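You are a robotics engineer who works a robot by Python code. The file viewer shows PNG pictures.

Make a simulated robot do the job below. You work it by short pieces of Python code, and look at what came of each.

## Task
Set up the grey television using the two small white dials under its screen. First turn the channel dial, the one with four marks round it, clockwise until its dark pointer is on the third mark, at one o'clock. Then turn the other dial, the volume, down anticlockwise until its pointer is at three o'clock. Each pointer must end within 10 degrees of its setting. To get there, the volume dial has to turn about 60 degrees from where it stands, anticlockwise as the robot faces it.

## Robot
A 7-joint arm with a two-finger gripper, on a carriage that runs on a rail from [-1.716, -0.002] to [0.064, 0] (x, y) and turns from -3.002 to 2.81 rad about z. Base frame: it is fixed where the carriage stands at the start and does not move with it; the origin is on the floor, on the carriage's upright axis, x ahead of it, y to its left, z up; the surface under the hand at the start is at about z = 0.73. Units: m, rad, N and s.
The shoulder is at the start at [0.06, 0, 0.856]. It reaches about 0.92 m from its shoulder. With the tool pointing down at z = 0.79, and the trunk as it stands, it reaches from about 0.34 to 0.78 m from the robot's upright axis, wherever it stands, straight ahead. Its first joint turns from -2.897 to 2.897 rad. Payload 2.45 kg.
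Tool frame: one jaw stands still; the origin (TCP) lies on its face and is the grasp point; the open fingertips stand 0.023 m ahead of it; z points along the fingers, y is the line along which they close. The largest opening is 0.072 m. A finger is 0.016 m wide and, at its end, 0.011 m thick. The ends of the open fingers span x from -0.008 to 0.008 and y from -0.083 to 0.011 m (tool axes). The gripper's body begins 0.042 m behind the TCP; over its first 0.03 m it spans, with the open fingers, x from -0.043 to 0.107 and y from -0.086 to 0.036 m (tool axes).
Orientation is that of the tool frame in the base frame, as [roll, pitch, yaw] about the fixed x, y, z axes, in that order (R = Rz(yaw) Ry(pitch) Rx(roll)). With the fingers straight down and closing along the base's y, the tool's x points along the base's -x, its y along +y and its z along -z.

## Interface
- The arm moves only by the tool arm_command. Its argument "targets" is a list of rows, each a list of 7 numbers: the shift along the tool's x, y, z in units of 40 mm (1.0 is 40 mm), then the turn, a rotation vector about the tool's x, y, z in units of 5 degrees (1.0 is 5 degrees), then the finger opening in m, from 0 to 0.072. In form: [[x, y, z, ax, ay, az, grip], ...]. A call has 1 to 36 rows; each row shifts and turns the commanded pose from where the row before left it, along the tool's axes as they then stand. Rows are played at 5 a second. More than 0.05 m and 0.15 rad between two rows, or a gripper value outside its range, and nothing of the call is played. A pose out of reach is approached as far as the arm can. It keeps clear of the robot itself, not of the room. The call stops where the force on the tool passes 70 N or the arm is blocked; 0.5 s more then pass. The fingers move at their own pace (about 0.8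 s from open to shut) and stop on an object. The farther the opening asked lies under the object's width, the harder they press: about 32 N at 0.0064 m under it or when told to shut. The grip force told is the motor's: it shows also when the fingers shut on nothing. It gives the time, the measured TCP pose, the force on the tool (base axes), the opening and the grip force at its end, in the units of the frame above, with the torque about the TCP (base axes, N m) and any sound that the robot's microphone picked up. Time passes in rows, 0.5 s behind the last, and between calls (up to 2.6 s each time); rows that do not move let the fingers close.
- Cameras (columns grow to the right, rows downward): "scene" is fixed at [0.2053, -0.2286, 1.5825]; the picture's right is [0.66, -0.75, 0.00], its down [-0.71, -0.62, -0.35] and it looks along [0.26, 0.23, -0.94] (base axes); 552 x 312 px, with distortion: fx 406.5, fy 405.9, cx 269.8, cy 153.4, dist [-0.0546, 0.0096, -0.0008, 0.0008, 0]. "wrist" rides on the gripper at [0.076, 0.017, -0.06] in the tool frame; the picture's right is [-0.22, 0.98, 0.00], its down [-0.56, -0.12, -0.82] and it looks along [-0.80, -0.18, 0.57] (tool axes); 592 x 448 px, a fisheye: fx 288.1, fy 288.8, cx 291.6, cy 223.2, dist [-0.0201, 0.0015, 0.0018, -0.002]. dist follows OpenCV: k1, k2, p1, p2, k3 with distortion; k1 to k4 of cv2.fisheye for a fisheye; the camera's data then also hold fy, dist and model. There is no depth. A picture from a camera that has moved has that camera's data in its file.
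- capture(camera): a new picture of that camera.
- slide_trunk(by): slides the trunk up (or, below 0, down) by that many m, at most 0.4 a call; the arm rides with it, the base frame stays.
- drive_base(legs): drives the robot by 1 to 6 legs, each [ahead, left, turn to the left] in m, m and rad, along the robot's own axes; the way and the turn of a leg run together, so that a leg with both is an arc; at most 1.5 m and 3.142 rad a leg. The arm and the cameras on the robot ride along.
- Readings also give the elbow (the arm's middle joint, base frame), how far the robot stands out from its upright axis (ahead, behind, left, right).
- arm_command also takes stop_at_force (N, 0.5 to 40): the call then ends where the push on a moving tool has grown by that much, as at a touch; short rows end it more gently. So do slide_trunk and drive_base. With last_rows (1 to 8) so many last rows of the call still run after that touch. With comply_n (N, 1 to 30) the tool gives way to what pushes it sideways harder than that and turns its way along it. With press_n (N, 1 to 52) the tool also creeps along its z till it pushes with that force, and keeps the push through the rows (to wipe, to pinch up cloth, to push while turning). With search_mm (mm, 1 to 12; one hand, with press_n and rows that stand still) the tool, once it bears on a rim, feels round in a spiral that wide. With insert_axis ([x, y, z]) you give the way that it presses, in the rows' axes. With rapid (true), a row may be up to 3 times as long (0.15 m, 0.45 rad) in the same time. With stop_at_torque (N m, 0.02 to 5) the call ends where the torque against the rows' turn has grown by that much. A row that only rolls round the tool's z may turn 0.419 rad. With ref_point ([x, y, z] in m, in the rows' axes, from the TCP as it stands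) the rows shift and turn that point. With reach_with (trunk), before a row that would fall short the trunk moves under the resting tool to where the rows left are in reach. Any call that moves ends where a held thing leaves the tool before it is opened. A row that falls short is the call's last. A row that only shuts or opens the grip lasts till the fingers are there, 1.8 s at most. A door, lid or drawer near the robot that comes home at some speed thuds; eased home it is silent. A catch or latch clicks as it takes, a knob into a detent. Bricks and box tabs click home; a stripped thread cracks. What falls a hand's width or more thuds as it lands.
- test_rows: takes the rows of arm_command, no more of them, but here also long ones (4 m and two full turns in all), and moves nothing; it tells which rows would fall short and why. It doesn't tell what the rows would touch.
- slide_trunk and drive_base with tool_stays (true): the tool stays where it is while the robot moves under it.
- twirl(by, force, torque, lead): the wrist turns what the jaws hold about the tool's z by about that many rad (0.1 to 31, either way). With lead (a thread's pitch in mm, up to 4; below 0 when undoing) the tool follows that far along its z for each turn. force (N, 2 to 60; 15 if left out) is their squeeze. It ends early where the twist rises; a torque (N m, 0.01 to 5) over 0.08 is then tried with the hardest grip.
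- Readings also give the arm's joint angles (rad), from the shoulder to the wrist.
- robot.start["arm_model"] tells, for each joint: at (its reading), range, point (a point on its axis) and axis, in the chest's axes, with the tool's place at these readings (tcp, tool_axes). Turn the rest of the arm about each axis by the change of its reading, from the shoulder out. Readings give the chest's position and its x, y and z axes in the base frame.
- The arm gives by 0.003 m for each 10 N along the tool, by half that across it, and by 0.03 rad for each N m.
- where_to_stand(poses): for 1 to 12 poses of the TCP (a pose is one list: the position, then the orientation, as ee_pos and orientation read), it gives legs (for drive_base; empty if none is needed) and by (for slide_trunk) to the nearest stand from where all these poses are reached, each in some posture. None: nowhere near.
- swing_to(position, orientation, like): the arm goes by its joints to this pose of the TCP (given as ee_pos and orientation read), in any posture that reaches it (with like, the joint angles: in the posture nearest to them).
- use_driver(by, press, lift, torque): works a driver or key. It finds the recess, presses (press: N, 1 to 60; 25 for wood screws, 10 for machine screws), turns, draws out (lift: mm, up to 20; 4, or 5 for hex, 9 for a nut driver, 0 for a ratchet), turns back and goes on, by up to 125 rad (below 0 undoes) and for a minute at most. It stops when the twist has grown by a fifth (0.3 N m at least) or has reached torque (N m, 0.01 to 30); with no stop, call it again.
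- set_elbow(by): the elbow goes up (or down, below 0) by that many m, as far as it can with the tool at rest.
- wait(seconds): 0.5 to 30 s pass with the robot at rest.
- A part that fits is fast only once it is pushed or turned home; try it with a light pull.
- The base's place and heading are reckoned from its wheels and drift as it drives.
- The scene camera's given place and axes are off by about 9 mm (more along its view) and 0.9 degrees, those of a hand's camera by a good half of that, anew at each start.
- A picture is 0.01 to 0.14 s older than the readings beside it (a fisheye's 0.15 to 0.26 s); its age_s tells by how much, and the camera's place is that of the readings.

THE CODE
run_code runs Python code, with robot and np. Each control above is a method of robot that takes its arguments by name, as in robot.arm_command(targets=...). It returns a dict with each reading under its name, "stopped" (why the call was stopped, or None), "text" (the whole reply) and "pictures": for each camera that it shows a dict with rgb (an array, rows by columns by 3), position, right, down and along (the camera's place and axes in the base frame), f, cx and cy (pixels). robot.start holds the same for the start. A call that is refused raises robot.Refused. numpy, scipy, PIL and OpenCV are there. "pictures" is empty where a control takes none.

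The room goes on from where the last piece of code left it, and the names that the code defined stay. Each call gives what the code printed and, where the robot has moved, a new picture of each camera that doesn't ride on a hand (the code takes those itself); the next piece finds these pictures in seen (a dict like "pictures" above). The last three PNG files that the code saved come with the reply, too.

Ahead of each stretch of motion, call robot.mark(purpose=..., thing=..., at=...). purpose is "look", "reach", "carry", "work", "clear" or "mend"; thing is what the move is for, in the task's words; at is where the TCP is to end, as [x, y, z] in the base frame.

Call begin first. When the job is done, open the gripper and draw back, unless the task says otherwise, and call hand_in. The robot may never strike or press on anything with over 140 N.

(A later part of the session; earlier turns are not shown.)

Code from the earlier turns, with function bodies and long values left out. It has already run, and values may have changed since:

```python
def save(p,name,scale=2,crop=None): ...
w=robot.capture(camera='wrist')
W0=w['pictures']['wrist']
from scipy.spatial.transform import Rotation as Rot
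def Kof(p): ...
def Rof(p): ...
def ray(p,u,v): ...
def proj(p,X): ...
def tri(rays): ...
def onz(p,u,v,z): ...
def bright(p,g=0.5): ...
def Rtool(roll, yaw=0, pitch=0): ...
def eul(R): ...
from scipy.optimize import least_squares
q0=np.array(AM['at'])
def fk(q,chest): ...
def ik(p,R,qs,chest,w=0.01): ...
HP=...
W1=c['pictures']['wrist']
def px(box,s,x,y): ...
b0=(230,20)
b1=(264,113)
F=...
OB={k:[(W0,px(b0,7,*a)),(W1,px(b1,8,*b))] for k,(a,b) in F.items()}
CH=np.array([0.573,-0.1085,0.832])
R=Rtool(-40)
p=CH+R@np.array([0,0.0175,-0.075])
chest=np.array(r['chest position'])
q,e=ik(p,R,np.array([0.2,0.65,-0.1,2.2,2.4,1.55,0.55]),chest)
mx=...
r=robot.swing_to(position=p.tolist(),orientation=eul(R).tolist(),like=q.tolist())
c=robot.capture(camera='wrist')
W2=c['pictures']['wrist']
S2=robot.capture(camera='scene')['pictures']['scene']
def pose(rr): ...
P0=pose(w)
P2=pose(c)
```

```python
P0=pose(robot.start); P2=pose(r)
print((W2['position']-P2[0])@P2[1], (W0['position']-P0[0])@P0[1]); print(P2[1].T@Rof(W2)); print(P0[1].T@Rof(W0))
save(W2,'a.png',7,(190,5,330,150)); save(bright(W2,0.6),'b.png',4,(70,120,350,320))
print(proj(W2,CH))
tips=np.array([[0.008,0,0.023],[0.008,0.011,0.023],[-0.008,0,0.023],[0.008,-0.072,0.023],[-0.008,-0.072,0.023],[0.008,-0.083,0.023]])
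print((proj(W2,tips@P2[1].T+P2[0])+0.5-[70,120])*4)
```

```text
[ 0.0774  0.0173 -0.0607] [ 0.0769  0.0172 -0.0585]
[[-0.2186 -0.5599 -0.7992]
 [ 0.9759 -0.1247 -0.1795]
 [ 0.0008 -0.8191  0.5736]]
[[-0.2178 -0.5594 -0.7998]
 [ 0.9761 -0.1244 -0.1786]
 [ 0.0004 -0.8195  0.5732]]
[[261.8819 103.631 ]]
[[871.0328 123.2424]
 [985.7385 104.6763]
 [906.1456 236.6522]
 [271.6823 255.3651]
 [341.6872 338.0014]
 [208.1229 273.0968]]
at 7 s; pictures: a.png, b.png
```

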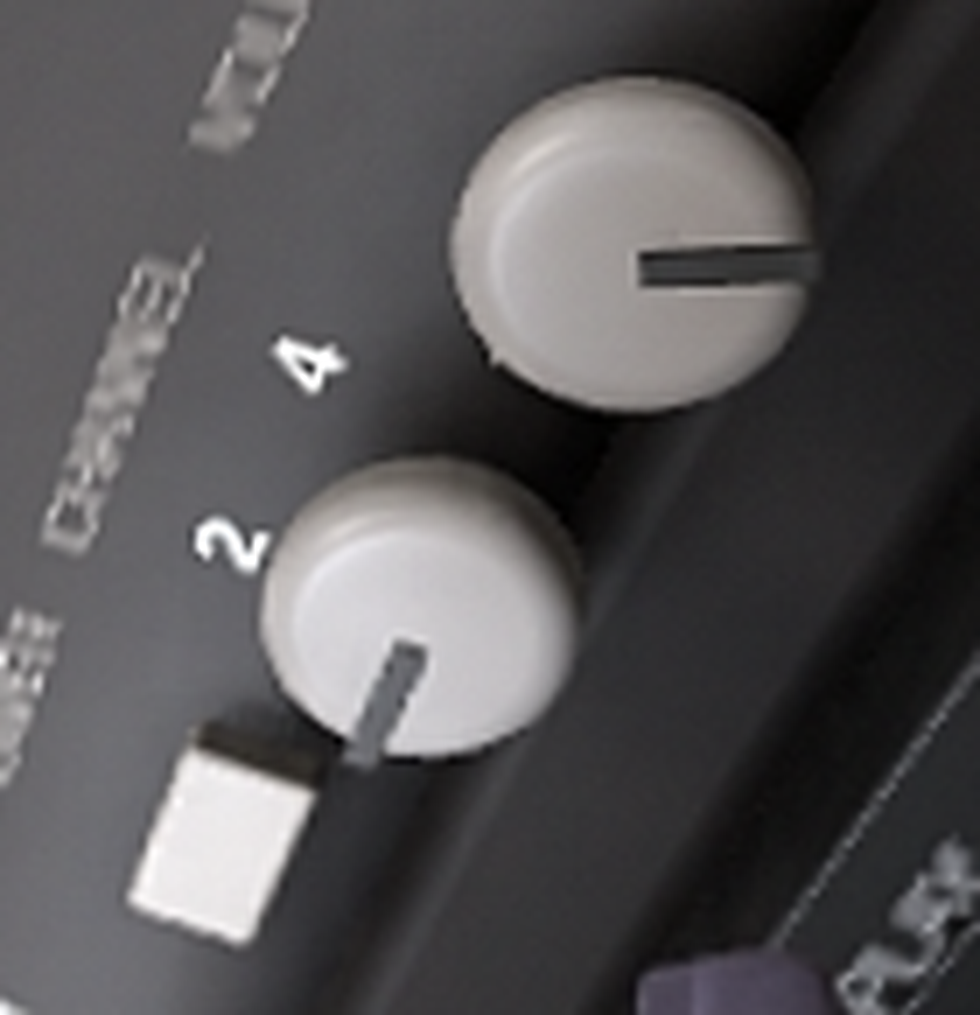

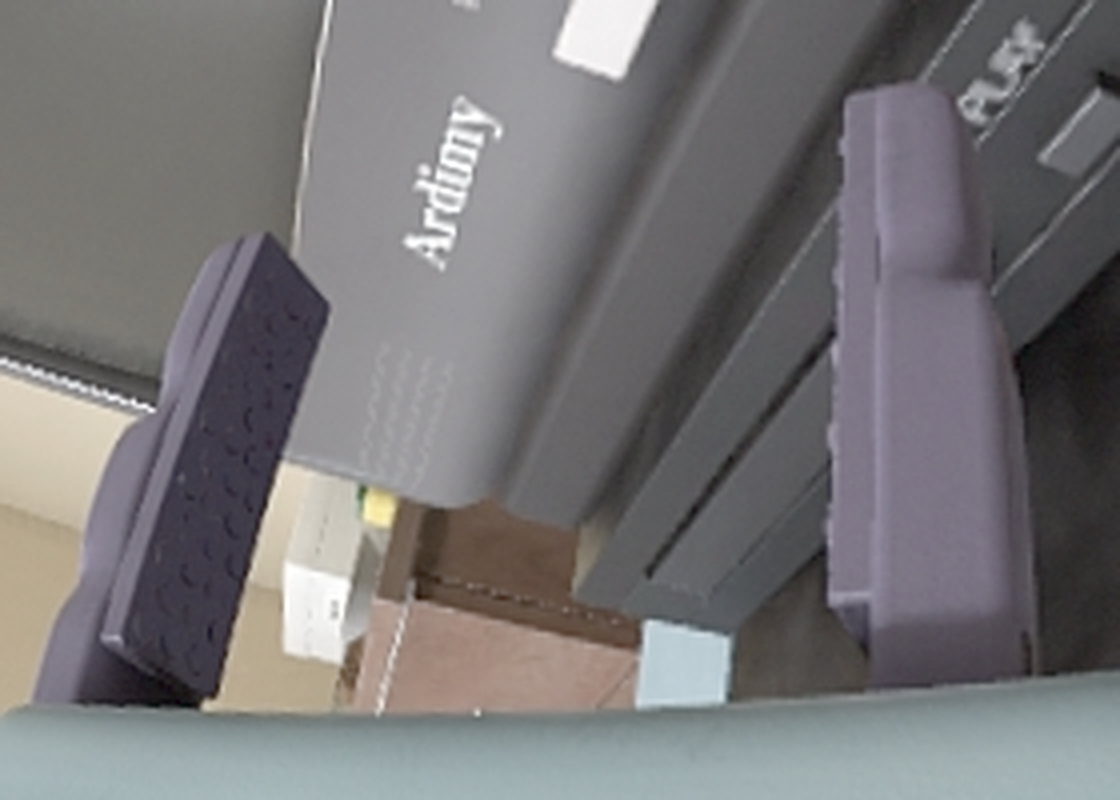

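```python
Tc=np.array([0.0765,0.017,-0.060]); Rc=Rot.from_matrix((P2[1].T@Rof(W2)+P0[1].T@Rof(W0))/2).as_matrix()
b2=(190,5);b3=(70,120)
views={'0':W0,'1':W1,'2':W2}
obs=[]
for k,(a,b) in F.items():
    obs+= [(k,'0',px(b0,7,*a)),(k,'1',px(b1,8,*b))]
obs+=[('ch','2',px(b2,7,411,644)),('m2','2',px(b2,7,233,544)),('m3','2',px(b2,7,312,364)),('btn','2',px(b2,7,222,846)),
      ('vol','2',px(b2,7,639,270)),('vol','0',px(b0,7,394,375)),
      ('cht','2',px(b2,7,358,768)),('cht','1',px(b1,8,664,305)),('cht','0',px(b0,7,718,322)),
      ('slot','0',px((220,0),4,663,192)),('slot','1',px(b1,8,1000,88))]
fing=[(0.008,0,0,(845,97)),(0.008,-0.0718,0,(269,231)),(-0.008,-0.0718,0,(331,305)),(0.008,0,1,(829,605)),(0.008,-0.0718,1,(120,643)),(-0.008,-0.0718,1,(214,699))]
def camp(p,he,dv):
    Rw=Rof(p); Rt=Rw@Rc.T; pt=p['position']-Rt@Tc
    Rt=Rot.from_rotvec(dv[3:]).as_matrix()@Rt; pt=pt+dv[:3]
    Rn=Rt@Rot.from_rotvec(he[3:]).as_matrix()@Rc
    q=dict(p); q['position']=pt+Rt@(Tc+he[:3]); q['right'],q['down'],q['along']=Rn.T
    return q,pt,Rt
def BA(views,obs):
    names=sorted({o[0] for o in obs}); vn=list(views)
    X0=[tri([ray(views[v],*uv) for k,v,uv in obs if k==n])[0] for n in names]
    def un(x): return x[:6],x[6:9],{v:x[9+6*i:15+6*i] for i,v in enumerate(vn)},{n:x[9+6*len(vn)+3*i:][:3] for i,n in enumerate(names)}
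    def f(x):
        he,fg,dv,X=un(x); C={v:camp(views[v],he,dv[v]) for v in vn}; res=[]
        for k,v,uv in obs: res+=list((proj(C[v][0],X[k])[0]-uv)/0.5)
        cq,pt,Rt=C['2']
        for xx,yy,rear,uv in fing:
            P=np.array([np.sign(xx)*(0.008+fg[0]),yy,-0.023+fg[1] if rear else 0.023+fg[2]])
            res+=list((proj(cq,pt+Rt@P)[0]-px(b3,4,*uv))/1.0)
        res+=list(he[:3]/0.003)+list(he[3:]/0.006)+list(fg/[0.0007,0.01,0.0005])
        for v in vn: res+=list(dv[v][:3]/(0.0012 if v=='0' else 0.0007))+list(dv[v][3:]/0.001)
        return np.array(res)
    s=least_squares(f,np.r_[np.zeros(9+6*len(vn)),np.ravel(X0)],x_scale=1e-3)
    return un(s.x),s
(he,fg,dv,X),s=BA(views,obs)
print(he,fg,dv,s.cost); print(s.fun.round(1))
for k in X: print(k,X[k])
C2,pt,Rt=camp(W2,he,dv['2']); print(pt,P2[0],(X['ch']-pt)@Rt)
def onx(p,u,v,x):
    o,d=ray(p,u,v); return o+d*(x-o[0])/d[0]
for k,pts in (('ch',[(260,610),(580,610)]),('vol',[(449,245),(815,235)])):
    A=[onx(C2,*px(b2,7,*a),X['ch'][0]+0.005) for a in pts]; print(k,A,np.linalg.norm(A[0]-A[1]))
print(onx(C2,*px(b2,7,639,270),X['ch'][0]),onx(C2,*px(b2,7,820,266),X['ch'][0]))
```

```text
[ 0.0004  0.0029 -0.0043  0.0009 -0.0073  0.0011] [-0.0007 -0.0074  0.    ] {'0': array([ 0.0009,  0.0006, -0.    ,  0.0002, -0.0001, -0.0001]), '1': array([-0.    , -0.0001, -0.    , -0.    ,  0.    , -0.    ]), '2': array([-0.0003, -0.0001,  0.0001, -0.    , -0.    ,  0.0001])} 6.707117155697073
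[ 0.2  0.1 -0.2 -0.2 -0.1  0.   0.2 -0.  -0.3  0.3  0.1 -0.1  0.  -0.3
  0.3  0.1 -0.4  0.1  0.5 -0.1 -0.7  0.7 -0.1  0.2 -0.  -0.  -0.   0.2
  0.  -0.2 -0.   0.8  0.1 -0.5  0.9 -0.7 -0.   0.  -0.9  0.   0.7 -0.1
 -0.1  0.   0.1 -0.   0.2 -0.2 -0.4 -0.1 -0.2  0.1 -0.1 -0.2  0.3 -0.1
  0.   0.5  0.1  1.  -1.4  0.2 -1.2  0.2 -1.  -0.7  0.   0.8  0.5 -0.
  0.2 -0.1 -0.1 -0.  -0.1 -0.1 -0.   0.  -0.  -0.4 -0.2  0.1 -0.  -0.
  0.1]
btn [ 0.5929 -0.0668  0.8438]
ch [ 0.5761 -0.1062  0.8373]
cht [ 0.5766 -0.0924  0.8367]
m2 [ 0.5986 -0.0966  0.854 ]
m3 [ 0.599  -0.1167  0.8539]
m4 [ 0.599  -0.1253  0.8366]
off [ 0.5992 -0.0861  0.8359]
slot [ 0.5875 -0.016   0.7728]
vol [ 0.5766 -0.1438  0.8352]
[ 0.4959 -0.1194  0.8195] [ 0.4969 -0.1184  0.819 ] [ 0.001  -0.0224  0.0801]
ch [array([ 0.5811, -0.1013,  0.8497]), array([ 0.5811, -0.1124,  0.8253])] 0.02679763142811322
vol [array([ 0.5811, -0.1381,  0.8483]), array([ 0.5811, -0.1508,  0.8244])] 0.027007728826715052
[ 0.5761 -0.1438  0.8352] [ 0.5761 -0.1501  0.8239]
at 7 s; pictures: none, as the robot has not moved
```

```python
def rows_from(cur,poses,grips):
    p,R=cur; out=[]
    for (pn,Rn),g in zip(poses,grips):
        out.append([float(x) for x in np.r_[R.T@(pn-p)/0.04,np.degrees(Rot.from_matrix(R.T@Rn).as_rotvec())/5,g]])
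        p,R=pn,Rn
    return out
def ease(n): 
    t=np.arange(1,n+1)/n; return 0.4*t+0.6*(3*t**2-2*t**3)
def line(a,b,n):
    rv=Rot.from_matrix(a[1].T@b[1]).as_rotvec()
    return [(a[0]+(b[0]-a[0])*s,a[1]@Rot.from_rotvec(rv*s).as_matrix()) for s in ease(n)]
CH=np.array([0.5763,-0.1069,0.837]); VOL=np.array([0.5763,-0.1438,0.8365])
cur=((pt+P2[0])/2,P2[1])
R=Rtool(-40); p=CH+R@np.array([0,0.0155,-0.031])
robot.mark(purpose='reach',thing='channel dial',at=p.tolist())
r=robot.arm_command(targets=rows_from(cur,line(cur,(p,R),5),[0.06,0.048,0.036,0.036,0.036])); print(r['text'],p)
W3=robot.capture(camera='wrist')['pictures']['wrist']; P3=pose(r)
C3,pt,Rt=camp(W3,he,np.zeros(6)); print(pt,proj(C3,np.array([X['ch'],X['vol']])))
save(W3,'w.png',2); b4=(170,20); save(W3,'a.png',6,(170,20,350,200))
```

```text
t: 8.5
ee_pos: [0.5477, -0.1179, 0.8251]
orientation: [-1.571, -0.702, -1.565]
force: [1.2, -0.7, 0.7]
moment: [-0.02, 0.0, 0.02]
opening: 0.0365
finger_force: 0.0
joint angles: [0.215, 0.773, -0.063, 2.044, 2.424, 1.506, 0.562]
elbow: [0.2306, -0.0677, 1.1198]
joints allow a turn about the tool's z of: [4.189, -5.411]
trunk travel left (down, up): [-0.339, 0.251]
robot x, y, heading: [-0.133, -0.005, -0.0]
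stands out: [0.7, 1.797, 0.22, 0.219]
chest position: [-0.1298, 0.0002, 0.8552]
chest axes: [[1.0, -0.0019, 0.0], [0.0019, 1.0, 0.0], [0.0, 0.0, 1.0]] [ 0.5453 -0.1169  0.8251]
[ 0.5471 -0.1165  0.8251] [[249.843  153.8455]
 [294.8918  86.9492]]
at 8 s; pictures: scene, w.png, a.png
```

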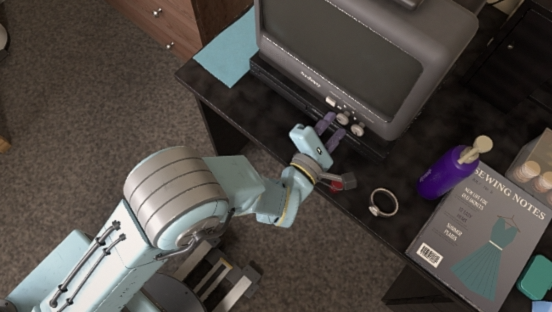

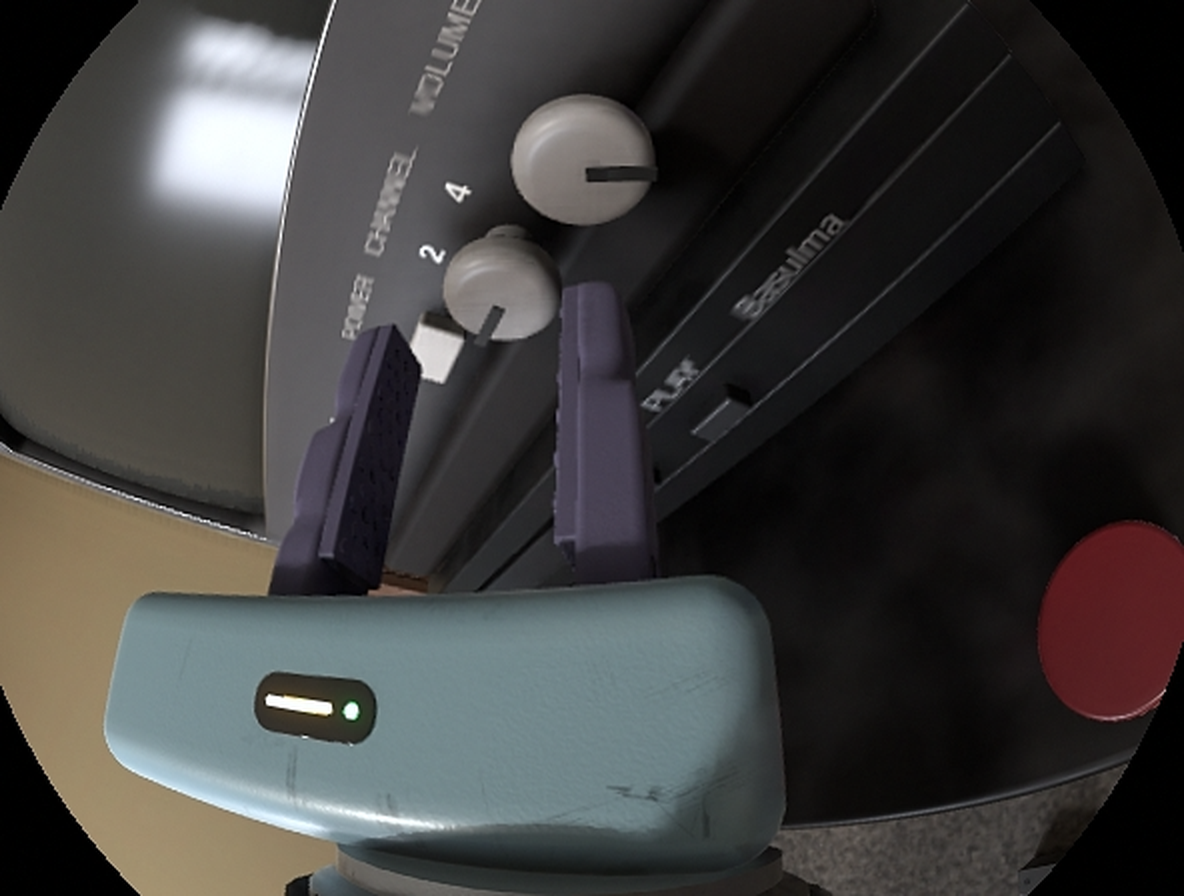

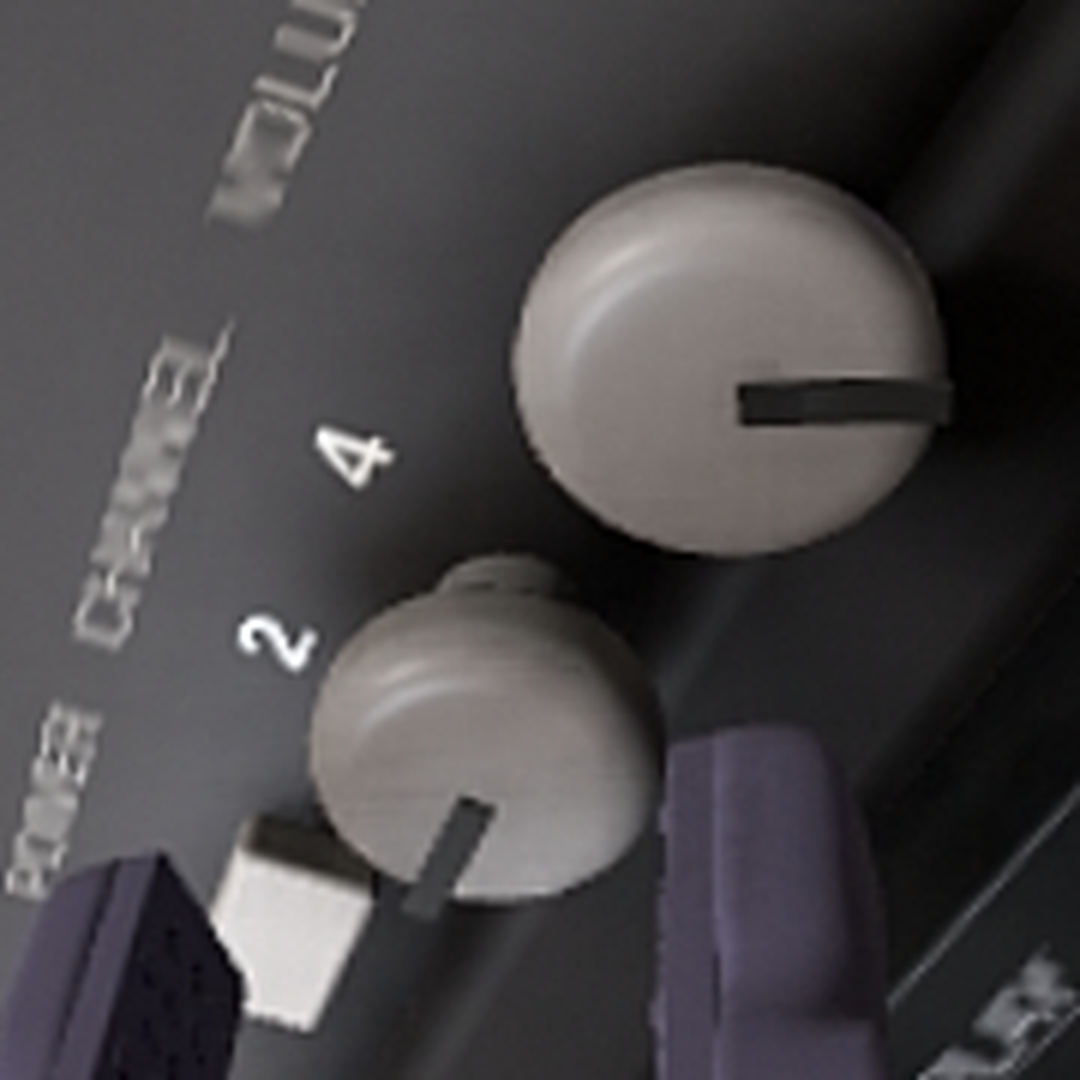

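```python
views['3']=W3
obs+=[('ch','3',px(b4,6,477,800)),('vol','3',px(b4,6,739,404)),('m2','3',px(b4,6,280,641)),('m3','3',px(b4,6,358,455)),('cht','3',px(b4,6,421,916)),
      ('volt','3',px(b4,6,952,403)),('volt','2',px(b2,7,820,266))]
(he,fg,dv,X),s=BA(views,obs)
print(he,fg,dv,s.cost)
for k in X: print(k,X[k])
C3,pt,Rt=camp(W3,he,dv['3']); print(pt,P3[0],(X['ch']-pt)@Rt)
for k,pts in (('ch',[(310,750),(666,750)]),('vol',[(512,370),(947,365)])):
    A=[onx(C3,*px(b4,6,*a),X['ch'][0]+0.0055) for a in pts]; m=(A[0]+A[1])/2; print(k,m,(m-pt)@Rt,np.linalg.norm(A[0]-A[1]))
C2=camp(W2,he,dv['2'])[0];C1=camp(W1,he,dv['1'])[0]
print('red',tri([ray(C1,272.5,86),ray(C2,487,165),ray(C3,562,310)]))
print([onz(C3,u/2,v/2,0.774) for u,v in ((1038,630),(1135,520),(1105,721))])
# TV yaw from the screen's lower bead
for C,pp in ((C1,((650,400),(990,356))),(C2,((363,2),(290,340))),(C3,((331,2),(268,350)))):
    rr=[ray(C,u/2,v/2) for u,v in pp]; n=np.cross(rr[0][1],rr[1][1]); print(n/np.linalg.norm(n))
```

```text
[ 0.0007  0.0028 -0.0045  0.     -0.0087  0.    ] [-0.0007 -0.0076 -0.0001] {'0': array([ 0.0012,  0.0008,  0.0001,  0.0002, -0.0002, -0.0001]), '1': array([ 0., -0., -0., -0.,  0.,  0.]), '2': array([-0.    ,  0.0002,  0.0002, -0.0001, -0.0001,  0.0001]), '3': array([-0.0004, -0.0004, -0.0002,  0.0001,  0.    , -0.    ])} 8.319220888813213
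btn [ 0.5936 -0.0661  0.8438]
ch [ 0.577  -0.1056  0.8372]
cht [ 0.5775 -0.0918  0.8366]
m2 [ 0.5994 -0.096   0.854 ]
m3 [ 0.5997 -0.116   0.854 ]
m4 [ 0.5999 -0.1247  0.8365]
off [ 0.6    -0.0855  0.8359]
slot [ 0.5883 -0.0152  0.7727]
vol [ 0.5774 -0.1433  0.8352]
volt [ 0.5789 -0.1491  0.8235]
[ 0.5467 -0.1169  0.8248] [ 0.5477 -0.1179  0.8251] [-0.0005 -0.0166  0.0304]
ch [ 0.5825 -0.1061  0.8372] [-0.0001 -0.0163  0.0359] 0.027156556908864975
vol [ 0.5825 -0.1433  0.836 ] [0.0275 0.0086 0.0357] 0.027414864073575768
red (array([ 0.4901, -0.1753,  0.7748]), [np.float64(0.0006595439622566643), np.float64(0.0013771837658783882), np.float64(0.0008547037224713292)])
[array([ 0.4944, -0.1627,  0.774 ]), array([ 0.502 , -0.1821,  0.774 ]), array([ 0.4782, -0.1702,  0.774 ])]
[0.6285 0.0082 0.7778]
[-0.2499  0.0144  0.9682]
[-0.2982  0.0079  0.9545]
at 8 s; pictures: none, as the robot has not moved
```

```python
CH=np.array([0.5772,-0.1061,0.837]); VOL=np.array([0.5772,-0.1433,0.8363])
p=CH+Rtool(-40)@np.array([0,0.0132,-0.0104])
robot.mark(purpose='reach',thing='channel dial',at=p.tolist())
def row(x=0,y=0,z=0,az=0,g=0.036): return [x/0.04,y/0.04,z/0.04,0,0,az/5,g]
r=robot.arm_command(targets=[row(0,-0.0003,0.007),row(0,-0.0003,0.008),row(0,-0.0004,0.005),row(0,-0.001,0,g=0.029),row(0,-0.001,0,g=0.023),row(g=0.023)])
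print(r['text'],p)
def look(name='a.png'):
    W=robot.capture(camera='wrist')['pictures']['wrist']; save(W,'w.png',1.5); save(W,name,6,(170,70,350,250)); return W
b5=(170,70)
W4=look()
```

```text
t: 10.4
ee_pos: [0.5661, -0.1151, 0.8262]
orientation: [-1.576, -0.701, -1.559]
force: [0.2, -1.6, 0.6]
moment: [-0.06, 0.02, -0.01]
opening: 0.0265
finger_force: 18.6
joint angles: [0.209, 0.789, -0.052, 1.976, 2.454, 1.438, 0.595]
elbow: [0.2393, -0.0679, 1.1136]
joints allow a turn about the tool's z of: [4.189, -5.411]
trunk travel left (down, up): [-0.339, 0.251]
robot x, y, heading: [-0.133, -0.005, -0.0]
stands out: [0.72, 1.797, 0.22, 0.218]
chest position: [-0.1296, 0.0002, 0.8551]
chest axes: [[1.0, -0.0019, -0.0002], [0.0019, 1.0, 0.0], [0.0002, 0.0, 1.0]] [ 0.5668 -0.1146  0.8269]
at 10 s; pictures: scene, w.png, a.png
```

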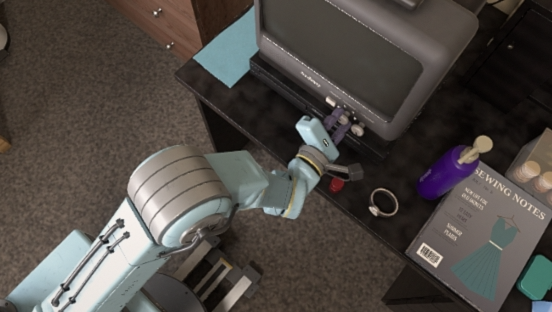

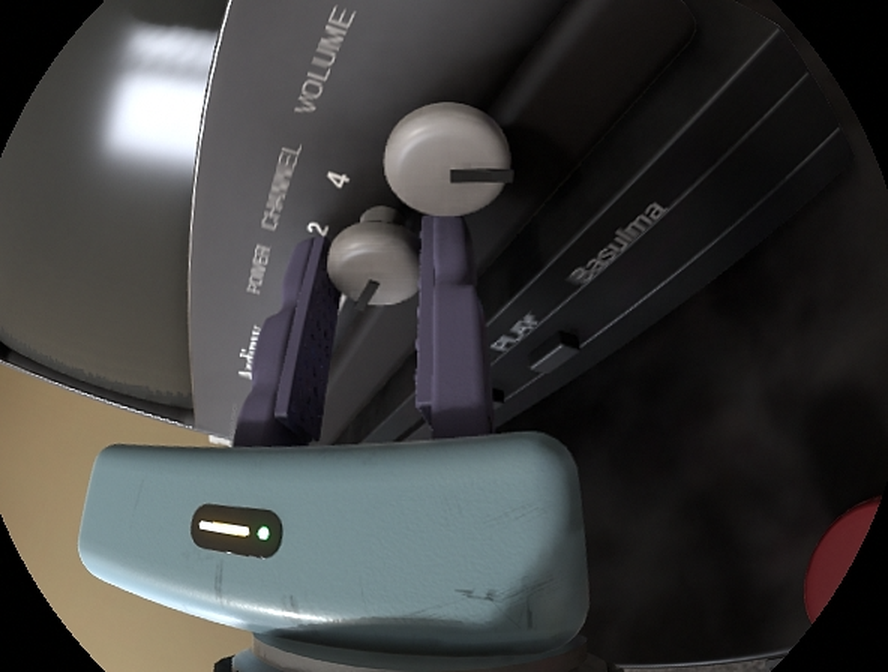

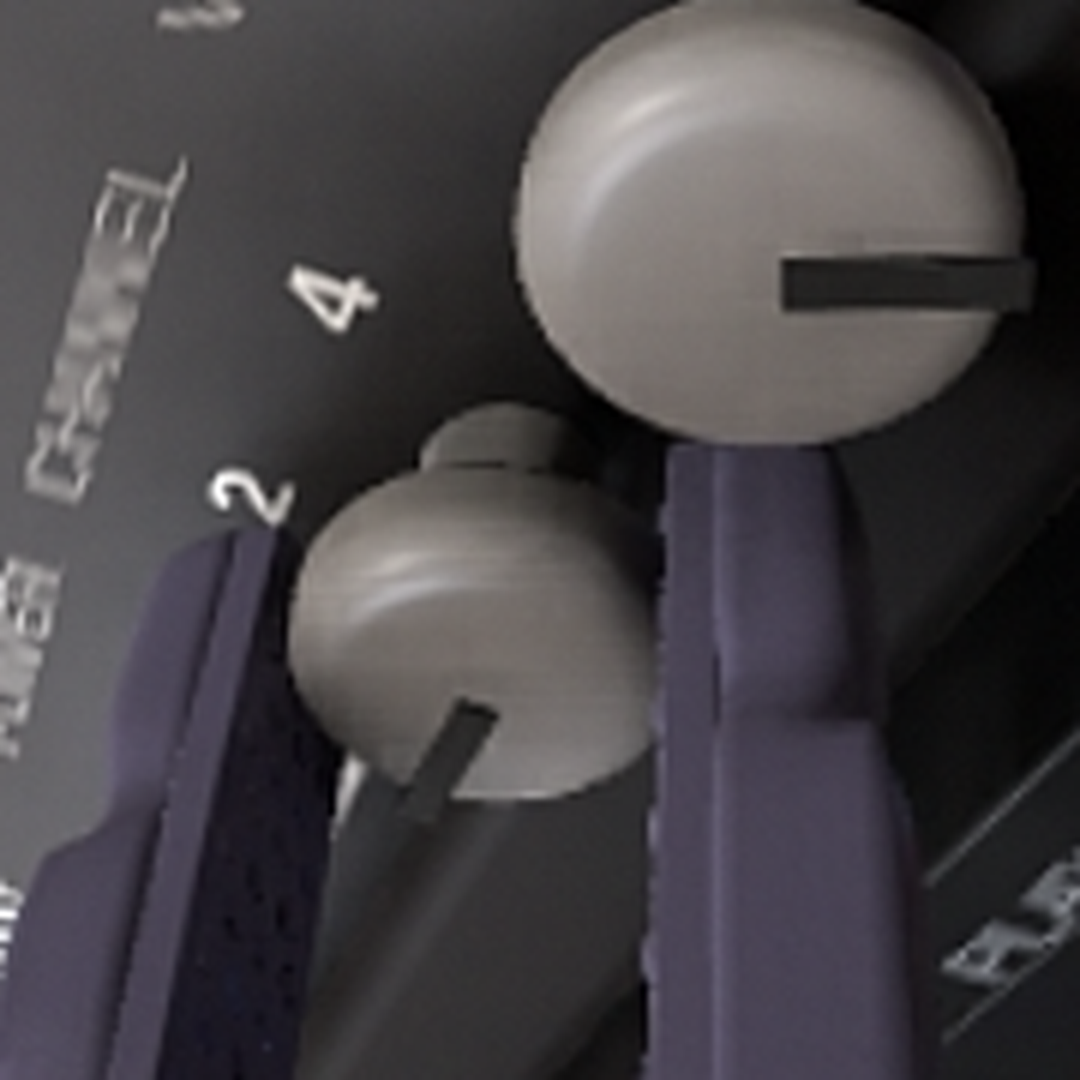

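```python
def turn_rows(deg,n,g):
    d=np.diff(np.r_[0,ease(n)])*deg
    return [row(az=float(a),g=g) for a in d]
def at(C,roll,off=0.0133,z=-0.0104): return (C+Rtool(roll)@np.array([0,off,z])).tolist()
robot.mark(purpose='work',thing='channel dial',at=at(CH,3))
r=robot.arm_command(targets=turn_rows(43,7,0.023),ref_point=[0,-0.0133,0.016])
print(r['text'])
W5=look()
save(bright(robot.capture(camera='scene')['pictures']['scene'],0.7),'s.png',6,(250,70,420,220))
```

```text
t: 12.2
ee_pos: [0.5671, -0.1058, 0.8225]
orientation: [-1.574, 0.063, -1.563]
force: [-0.8, 2.0, 0.1]
moment: [-0.04, 0.09, 0.03]
opening: 0.0265
finger_force: 18.1
joint angles: [0.368, 0.801, 0.185, 1.984, 2.477, 1.4, 1.197]
elbow: [0.2276, -0.1087, 1.1099]
joints allow a turn about the tool's z of: [3.491, -6.283]
trunk travel left (down, up): [-0.339, 0.251]
robot x, y, heading: [-0.133, -0.005, -0.0]
stands out: [0.72, 1.797, 0.22, 0.219]
chest position: [-0.1296, 0.0003, 0.8552]
chest axes: [[1.0, -0.0019, -0.0002], [0.0019, 1.0, -0.0001], [0.0002, 0.0001, 1.0]]
at 12 s; pictures: scene, w.png, a.png, s.png
```

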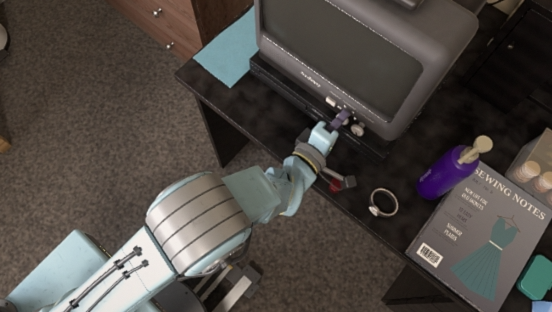

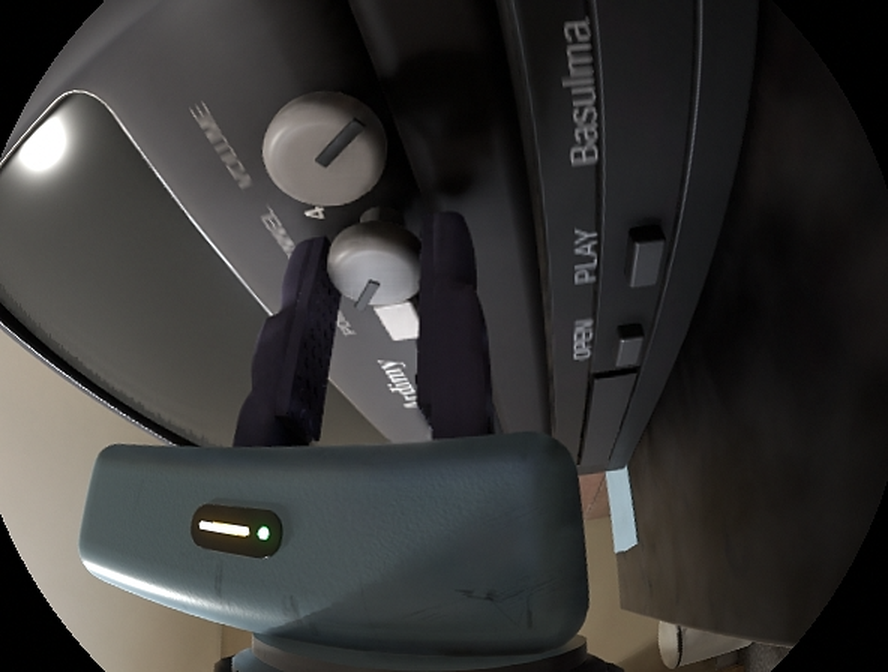

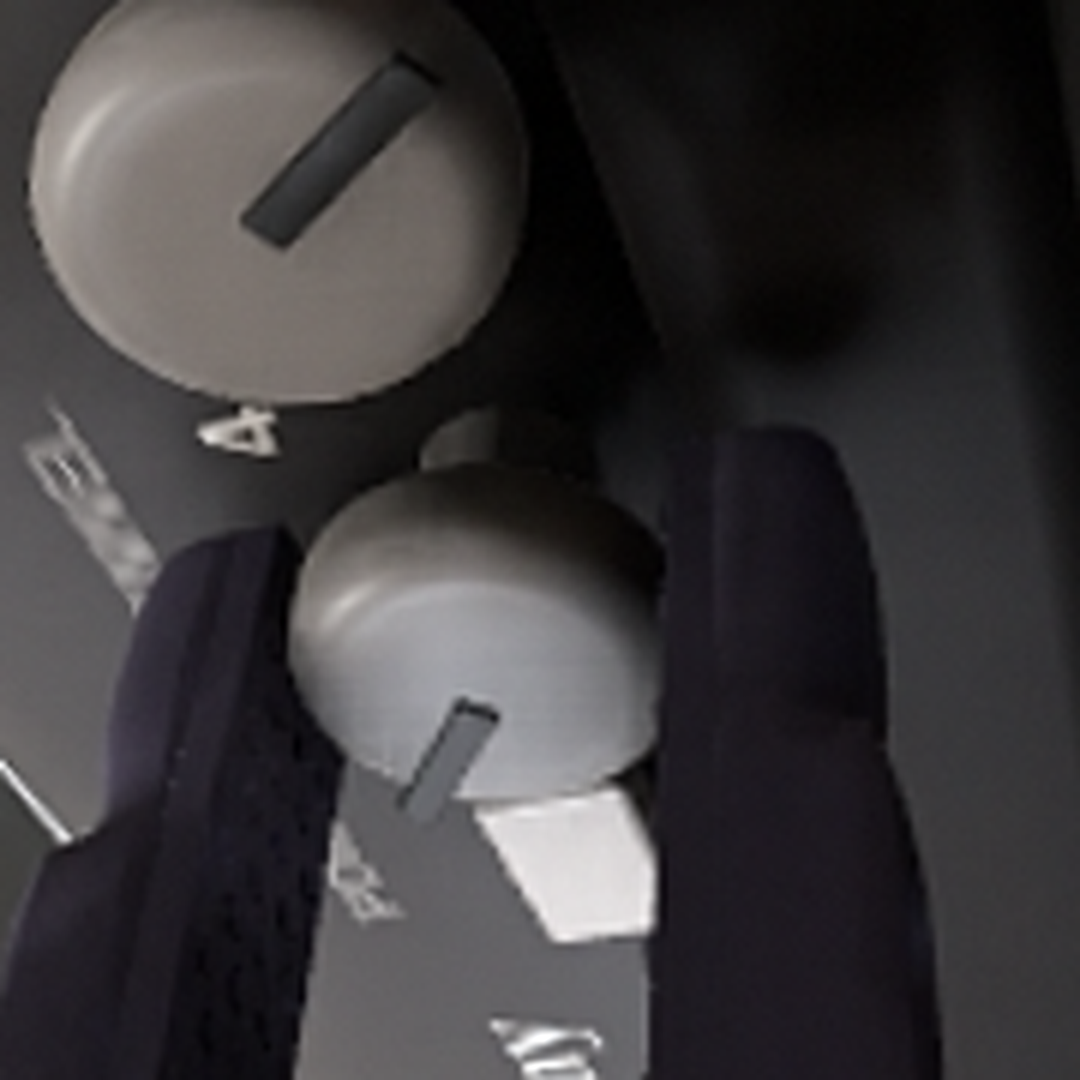

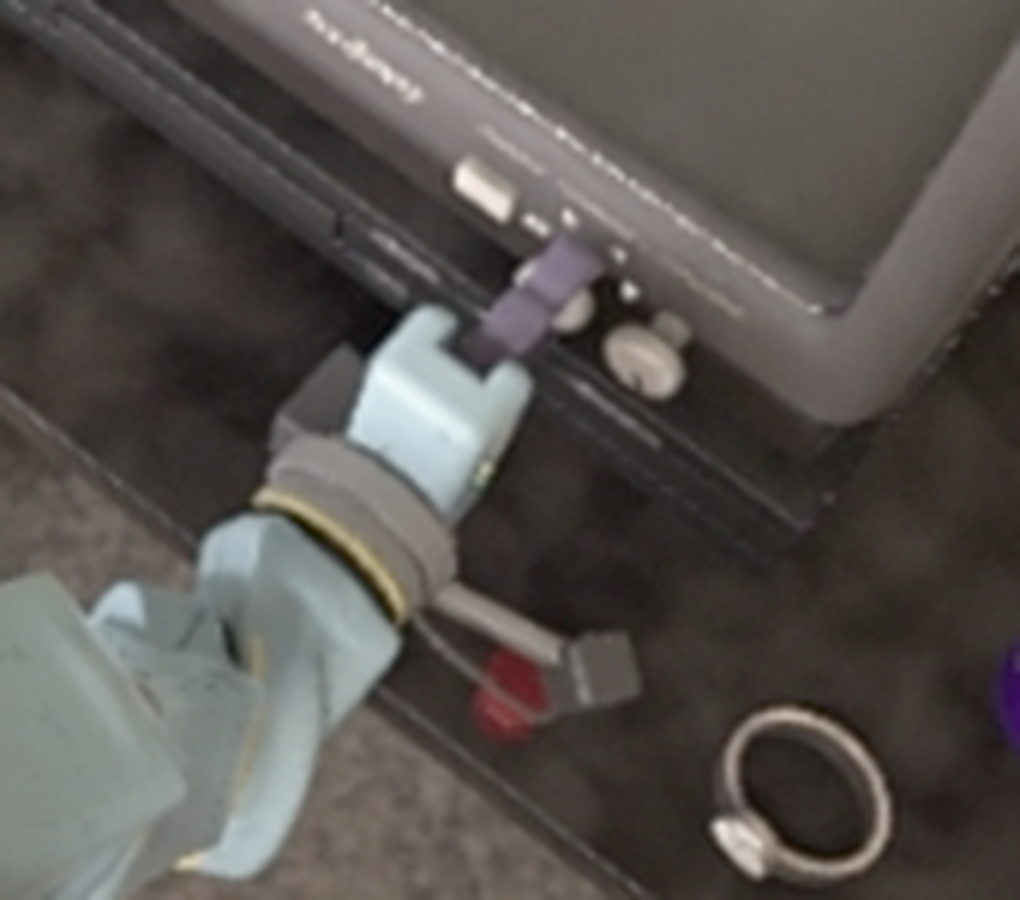

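```python
def orbit(seq):
    # seq of (roll change, offset of fixed jaw from the dial axis, grip), first entry = as it stands
    ps=[]
    for a,off,g in seq:
        Rz=Rot.from_euler('z',a,degrees=True).as_matrix(); ps.append((Rz@np.array([0,off,0]),Rz))
    return rows_from(ps[0],ps[1:],[g for _,_,g in seq[1:]])
robot.mark(purpose='reach',thing='channel dial',at=at(CH,-46,0.0158))
seq=[(0,0.0133,0.023),(0,0.0133,0.033),(0,0.0158,0.033)]+[(-49*s_,0.0158,0.033) for s_ in ease(6)]
r=robot.arm_command(targets=orbit(seq)); print(r['text'])
W6=look()
```

```text
Traceback (most recent call last):
  File "code16", line 10, in <module>
    r=robot.arm_command(targets=orbit(seq)); print(r['text'])
Refused: row 4 steps farther than a row can; nothing moved
at 12 s; pictures: scene
```

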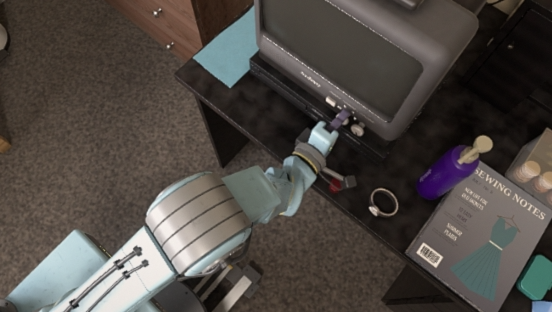

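```python
seq=[(0,0.0133,0.023),(0,0.0133,0.033),(0,0.0158,0.033)]+[(-49*s_,0.0158,0.033) for s_ in ease(8)]
r=robot.arm_command(targets=orbit(seq)); print(r['text'])
W6=look()
```

```text
t: 15.4
ee_pos: [0.5667, -0.1191, 0.826]
orientation: [-1.57, -0.796, -1.561]
force: [0.0, 0.8, 0.6]
moment: [-0.01, 0.03, 0.0]
opening: 0.0321
finger_force: 0.1
joint angles: [0.185, 0.796, -0.096, 1.974, 2.443, 1.456, 0.52]
elbow: [0.2398, -0.0627, 1.1097]
joints allow a turn about the tool's z of: [4.189, -5.236]
trunk travel left (down, up): [-0.339, 0.251]
robot x, y, heading: [-0.133, -0.005, -0.0]
stands out: [0.72, 1.797, 0.22, 0.218]
chest position: [-0.13, 0.0013, 0.8568]
chest axes: [[1.0, -0.0019, -0.0001], [0.0019, 1.0, 0.0], [0.0001, 0.0, 1.0]]
heard: click
at 15 s; pictures: scene, w.png, a.png
```

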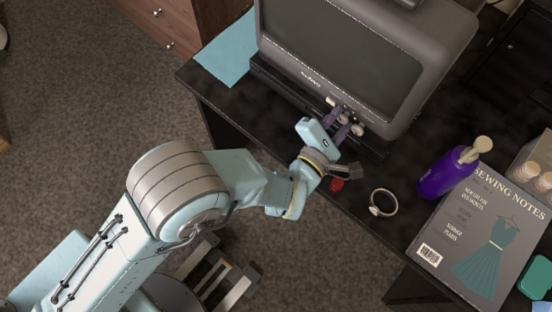

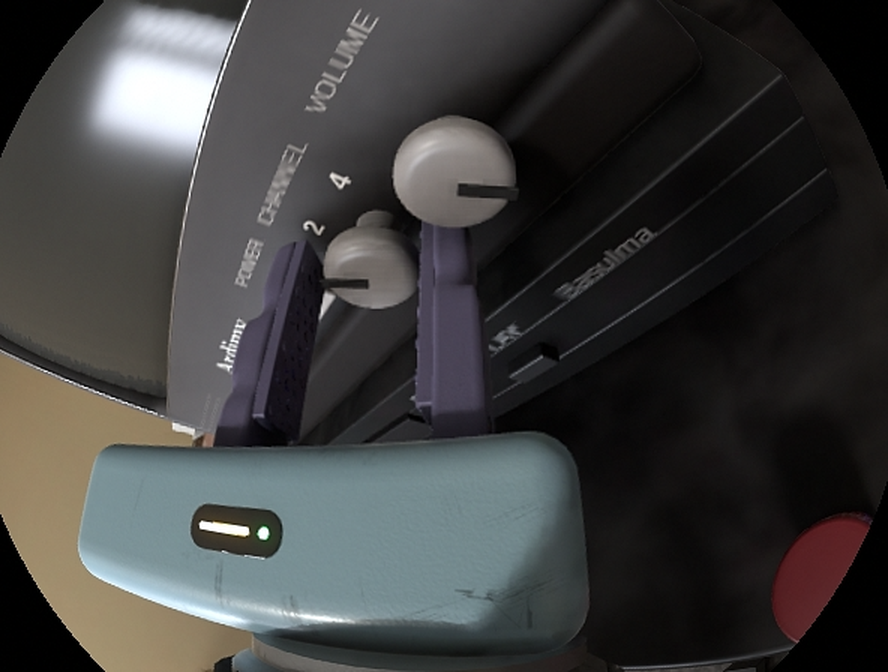

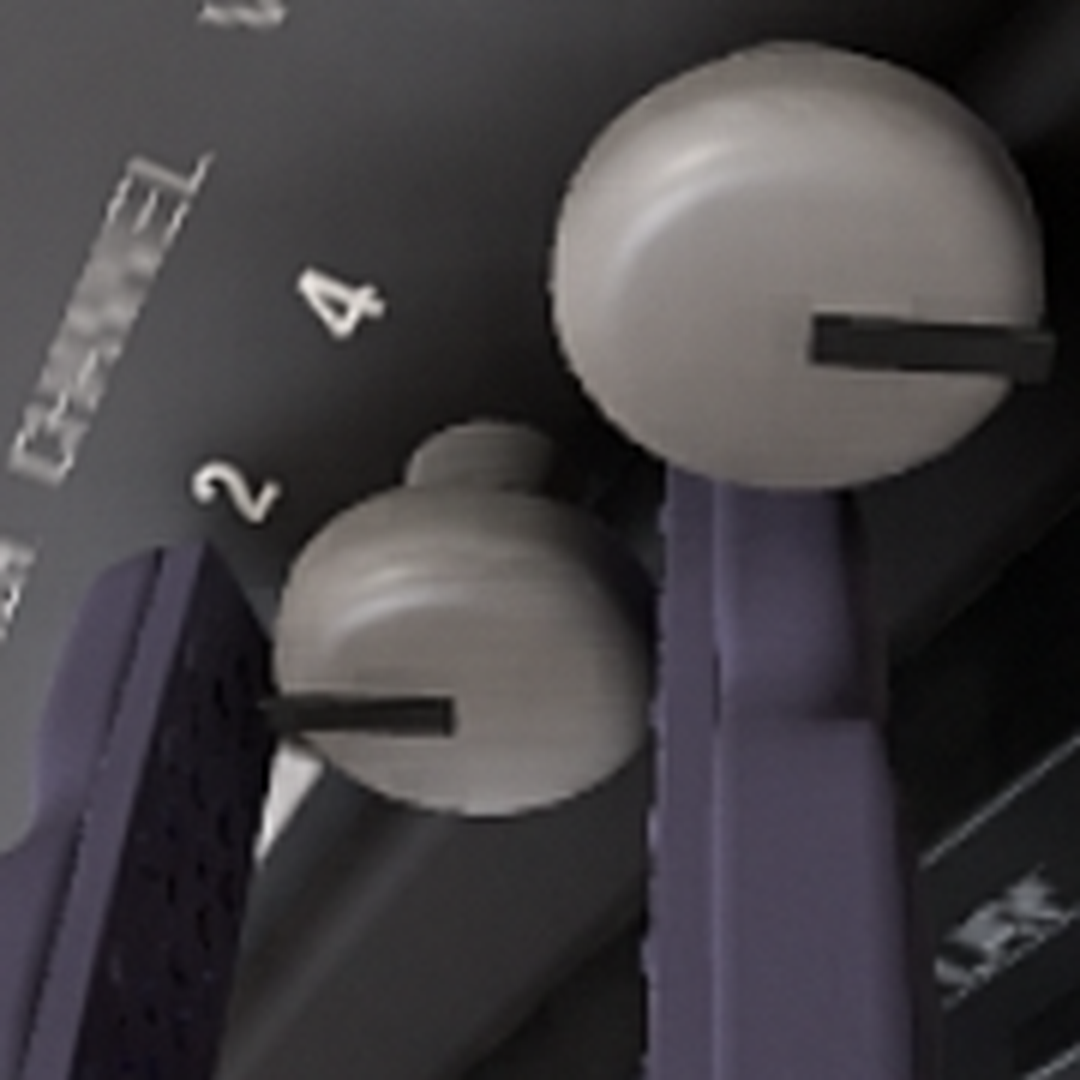

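```python
def clock(W,box,s_,a,b):
    C,pt,Rt=camp(W,he,np.zeros(6))
    A=onx(C,*px(box,s_,*a),0.577);B=onx(C,*px(box,s_,*b),0.577);d=B-A
    return round(np.degrees(np.arctan2(-d[1],d[2]))%360,1),A,(A-pt)@Rt,round(np.linalg.norm(d),4)
print('ch4',clock(W4,b5,6,(479,703),(416,815)))
print('ch5',clock(W5,b5,6,(479,707),(414,818)))
print('ch6',clock(W6,b5,6,(456,717),(262,716)))
print('vol4',clock(W4,b5,6,(781,283),(1033,286)))
print('vol5',clock(W5,b5,6,(262,235),(420,72)))
print('vol6',clock(W6,b5,6,(810,337),(1052,357)))
```

```text
ch4 (np.float64(269.0), array([ 0.577 , -0.1035,  0.837 ]), array([-0.0015, -0.0147,  0.0109]), np.float64(0.0134))
ch5 (np.float64(313.3), array([ 0.577 , -0.1054,  0.8387]), array([-0.0007, -0.0144,  0.0098]), np.float64(0.0132))
ch6 (np.float64(328.6), array([ 0.577 , -0.1046,  0.8353]), array([-0.0019, -0.0165,  0.0104]), np.float64(0.0133))
vol4 (np.float64(151.5), array([ 0.577 , -0.1417,  0.8353]), array([0.0266, 0.0112, 0.0106]), np.float64(0.0131))
vol5 (np.float64(152.2), array([ 0.577 , -0.143 ,  0.8355]), array([ 0.037 , -0.0134,  0.0095]), np.float64(0.0128))
vol6 (np.float64(150.7), array([ 0.577 , -0.1426,  0.8334]), array([0.0232, 0.012 , 0.01  ]), np.float64(0.013))
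at 15 s; pictures: none, as the robot has not moved
```

```python
robot.mark(purpose='work',thing='channel dial',at=at(CH,3))
r=robot.arm_command(targets=[row(-0.0012,-0.0018,g=0.028),row(g=0.023),row(g=0.023)]+turn_rows(49,8,0.023),ref_point=[0,-0.0133,0.016])
print(r['text'])
W7=look()
```

```text
t: 17.9
ee_pos: [0.567, -0.1059, 0.8234]
orientation: [-1.566, 0.055, -1.561]
force: [-0.6, 1.1, 3.2]
moment: [-0.01, -0.06, 0.06]
opening: 0.0263
finger_force: 19.2
joint angles: [0.36, 0.806, 0.175, 1.983, 2.47, 1.417, 1.19]
elbow: [0.2275, -0.1047, 1.1095]
joints allow a turn about the tool's z of: [3.491, -6.109]
trunk travel left (down, up): [-0.339, 0.251]
robot x, y, heading: [-0.133, -0.005, -0.0]
stands out: [0.72, 1.797, 0.22, 0.219]
chest position: [-0.1303, 0.0014, 0.8568]
chest axes: [[1.0, -0.0018, 0.0002], [0.0018, 1.0, -0.0001], [-0.0002, 0.0001, 1.0]]
at 18 s; pictures: scene, w.png, a.png
```

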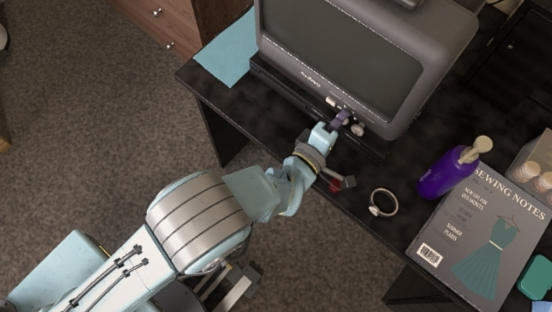

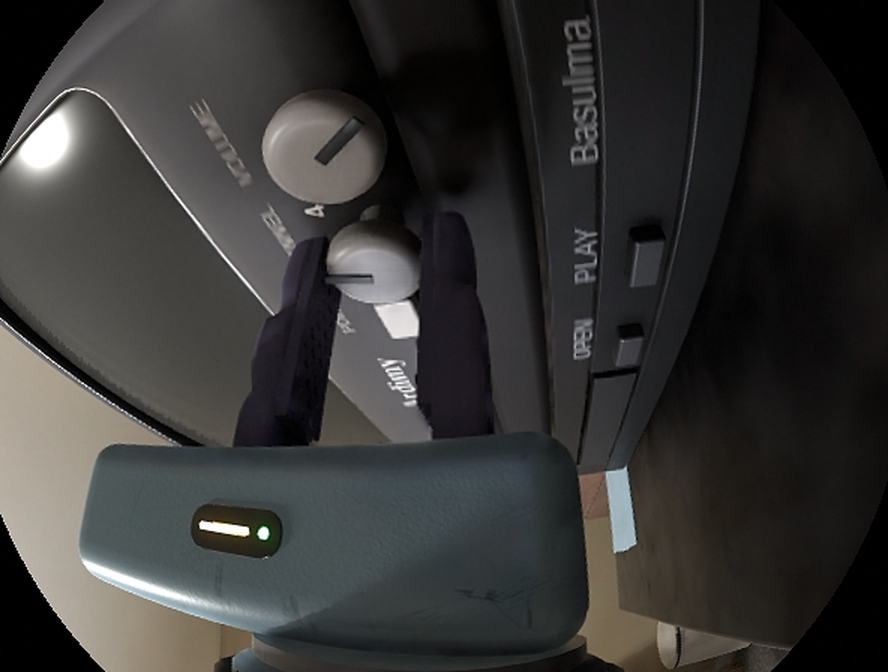

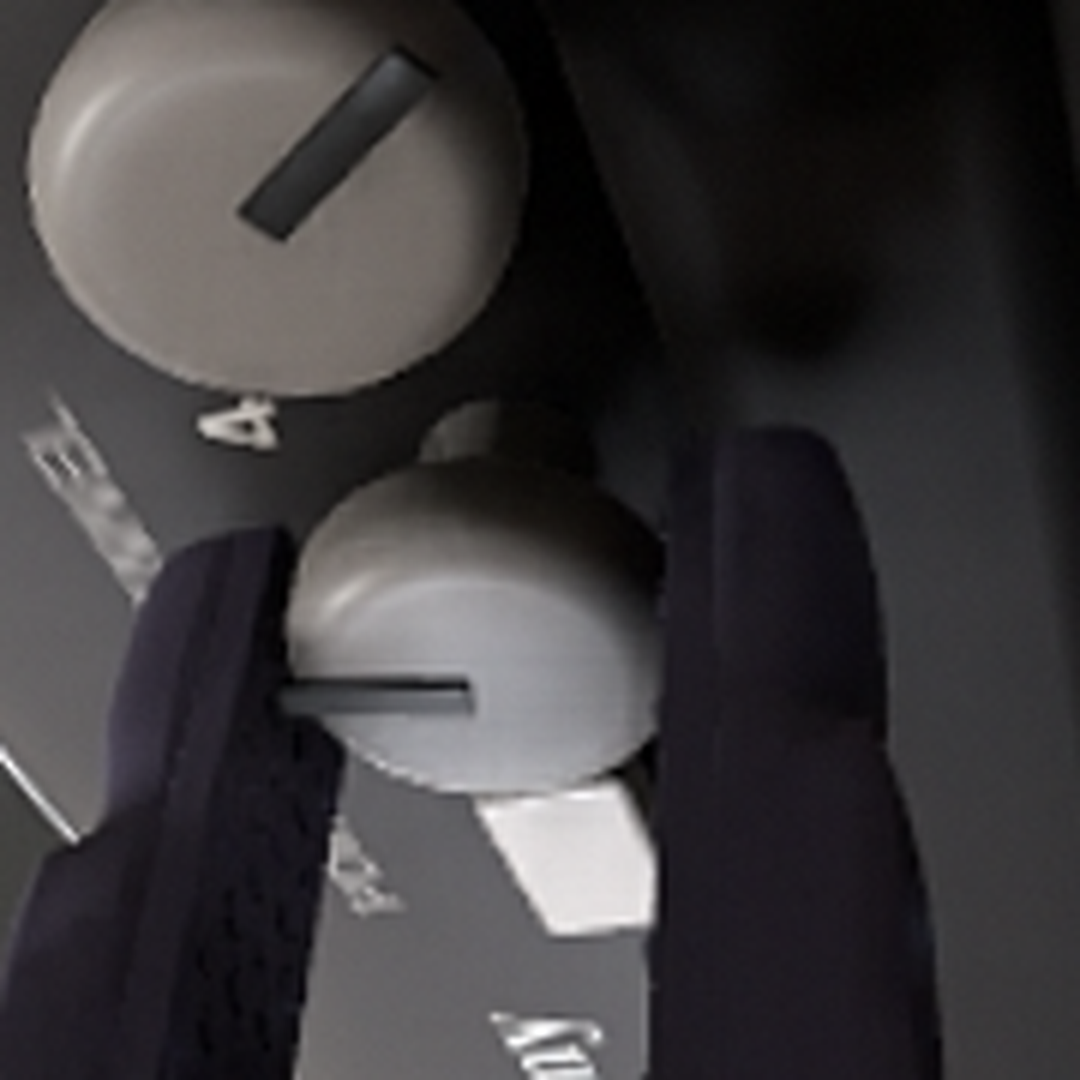

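```python
print(clock(W7,b5,6,(474,698),(278,696)),clock(W7,b5,6,(260,226),(418,66)))
robot.mark(purpose='clear',thing='channel dial',at=at(CH,3,0.017))
r=robot.arm_command(targets=[row(g=0.037),row(0,0.0038,g=0.037)]); print(r['text'].splitlines()[-1])
robot.mark(purpose='reach',thing='volume dial',at=at(VOL,14,0.017))
c0=np.array([0,-0.017,0]); c1=c0+[0.0368,-0.001,0]
ps=[]
for s_ in ease(6):
    Rz=Rot.from_euler('z',11*s_**2,degrees=True).as_matrix(); ps.append((c0+(c1-c0)*s_+Rz@np.array([0,0.017,0]),Rz))
r=robot.arm_command(targets=rows_from((np.zeros(3),np.eye(3)),ps,[0.037]*6)); print(r['text'])
W8=look(); b6=(170,110); save(W8,'a.png',6,(170,110,350,290))
save(bright(robot.capture(camera='scene')['pictures']['scene'],0.7),'s.png',6,(250,70,420,220))
```

```text
(np.float64(18.2), array([ 0.577 , -0.1053,  0.8376]), array([-0.0008, -0.0148,  0.0107]), np.float64(0.0132)) (np.float64(152.4), array([ 0.577 , -0.143 ,  0.8345]), array([ 0.0371, -0.0137,  0.0105]), np.float64(0.0127))
heard: click
t: 20.5
ee_pos: [0.5678, -0.1394, 0.8163]
orientation: [-1.571, 0.251, -1.562]
force: [0.2, 0.5, -0.4]
moment: [0.01, 0.0, 0.02]
opening: 0.0366
finger_force: 0.1
joint angles: [0.459, 0.833, 0.218, 1.951, 2.405, 1.381, 1.4]
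elbow: [0.228, -0.1374, 1.1017]
joints allow a turn about the tool's z of: [3.142, -6.283]
trunk travel left (down, up): [-0.339, 0.251]
robot x, y, heading: [-0.133, -0.005, -0.0]
stands out: [0.72, 1.797, 0.22, 0.239]
chest position: [-0.1301, 0.0012, 0.8568]
chest axes: [[1.0, -0.0019, 0.0], [0.0019, 1.0, 0.0], [0.0, 0.0, 1.0]]
at 21 s; pictures: scene, w.png, a.png, s.png
```

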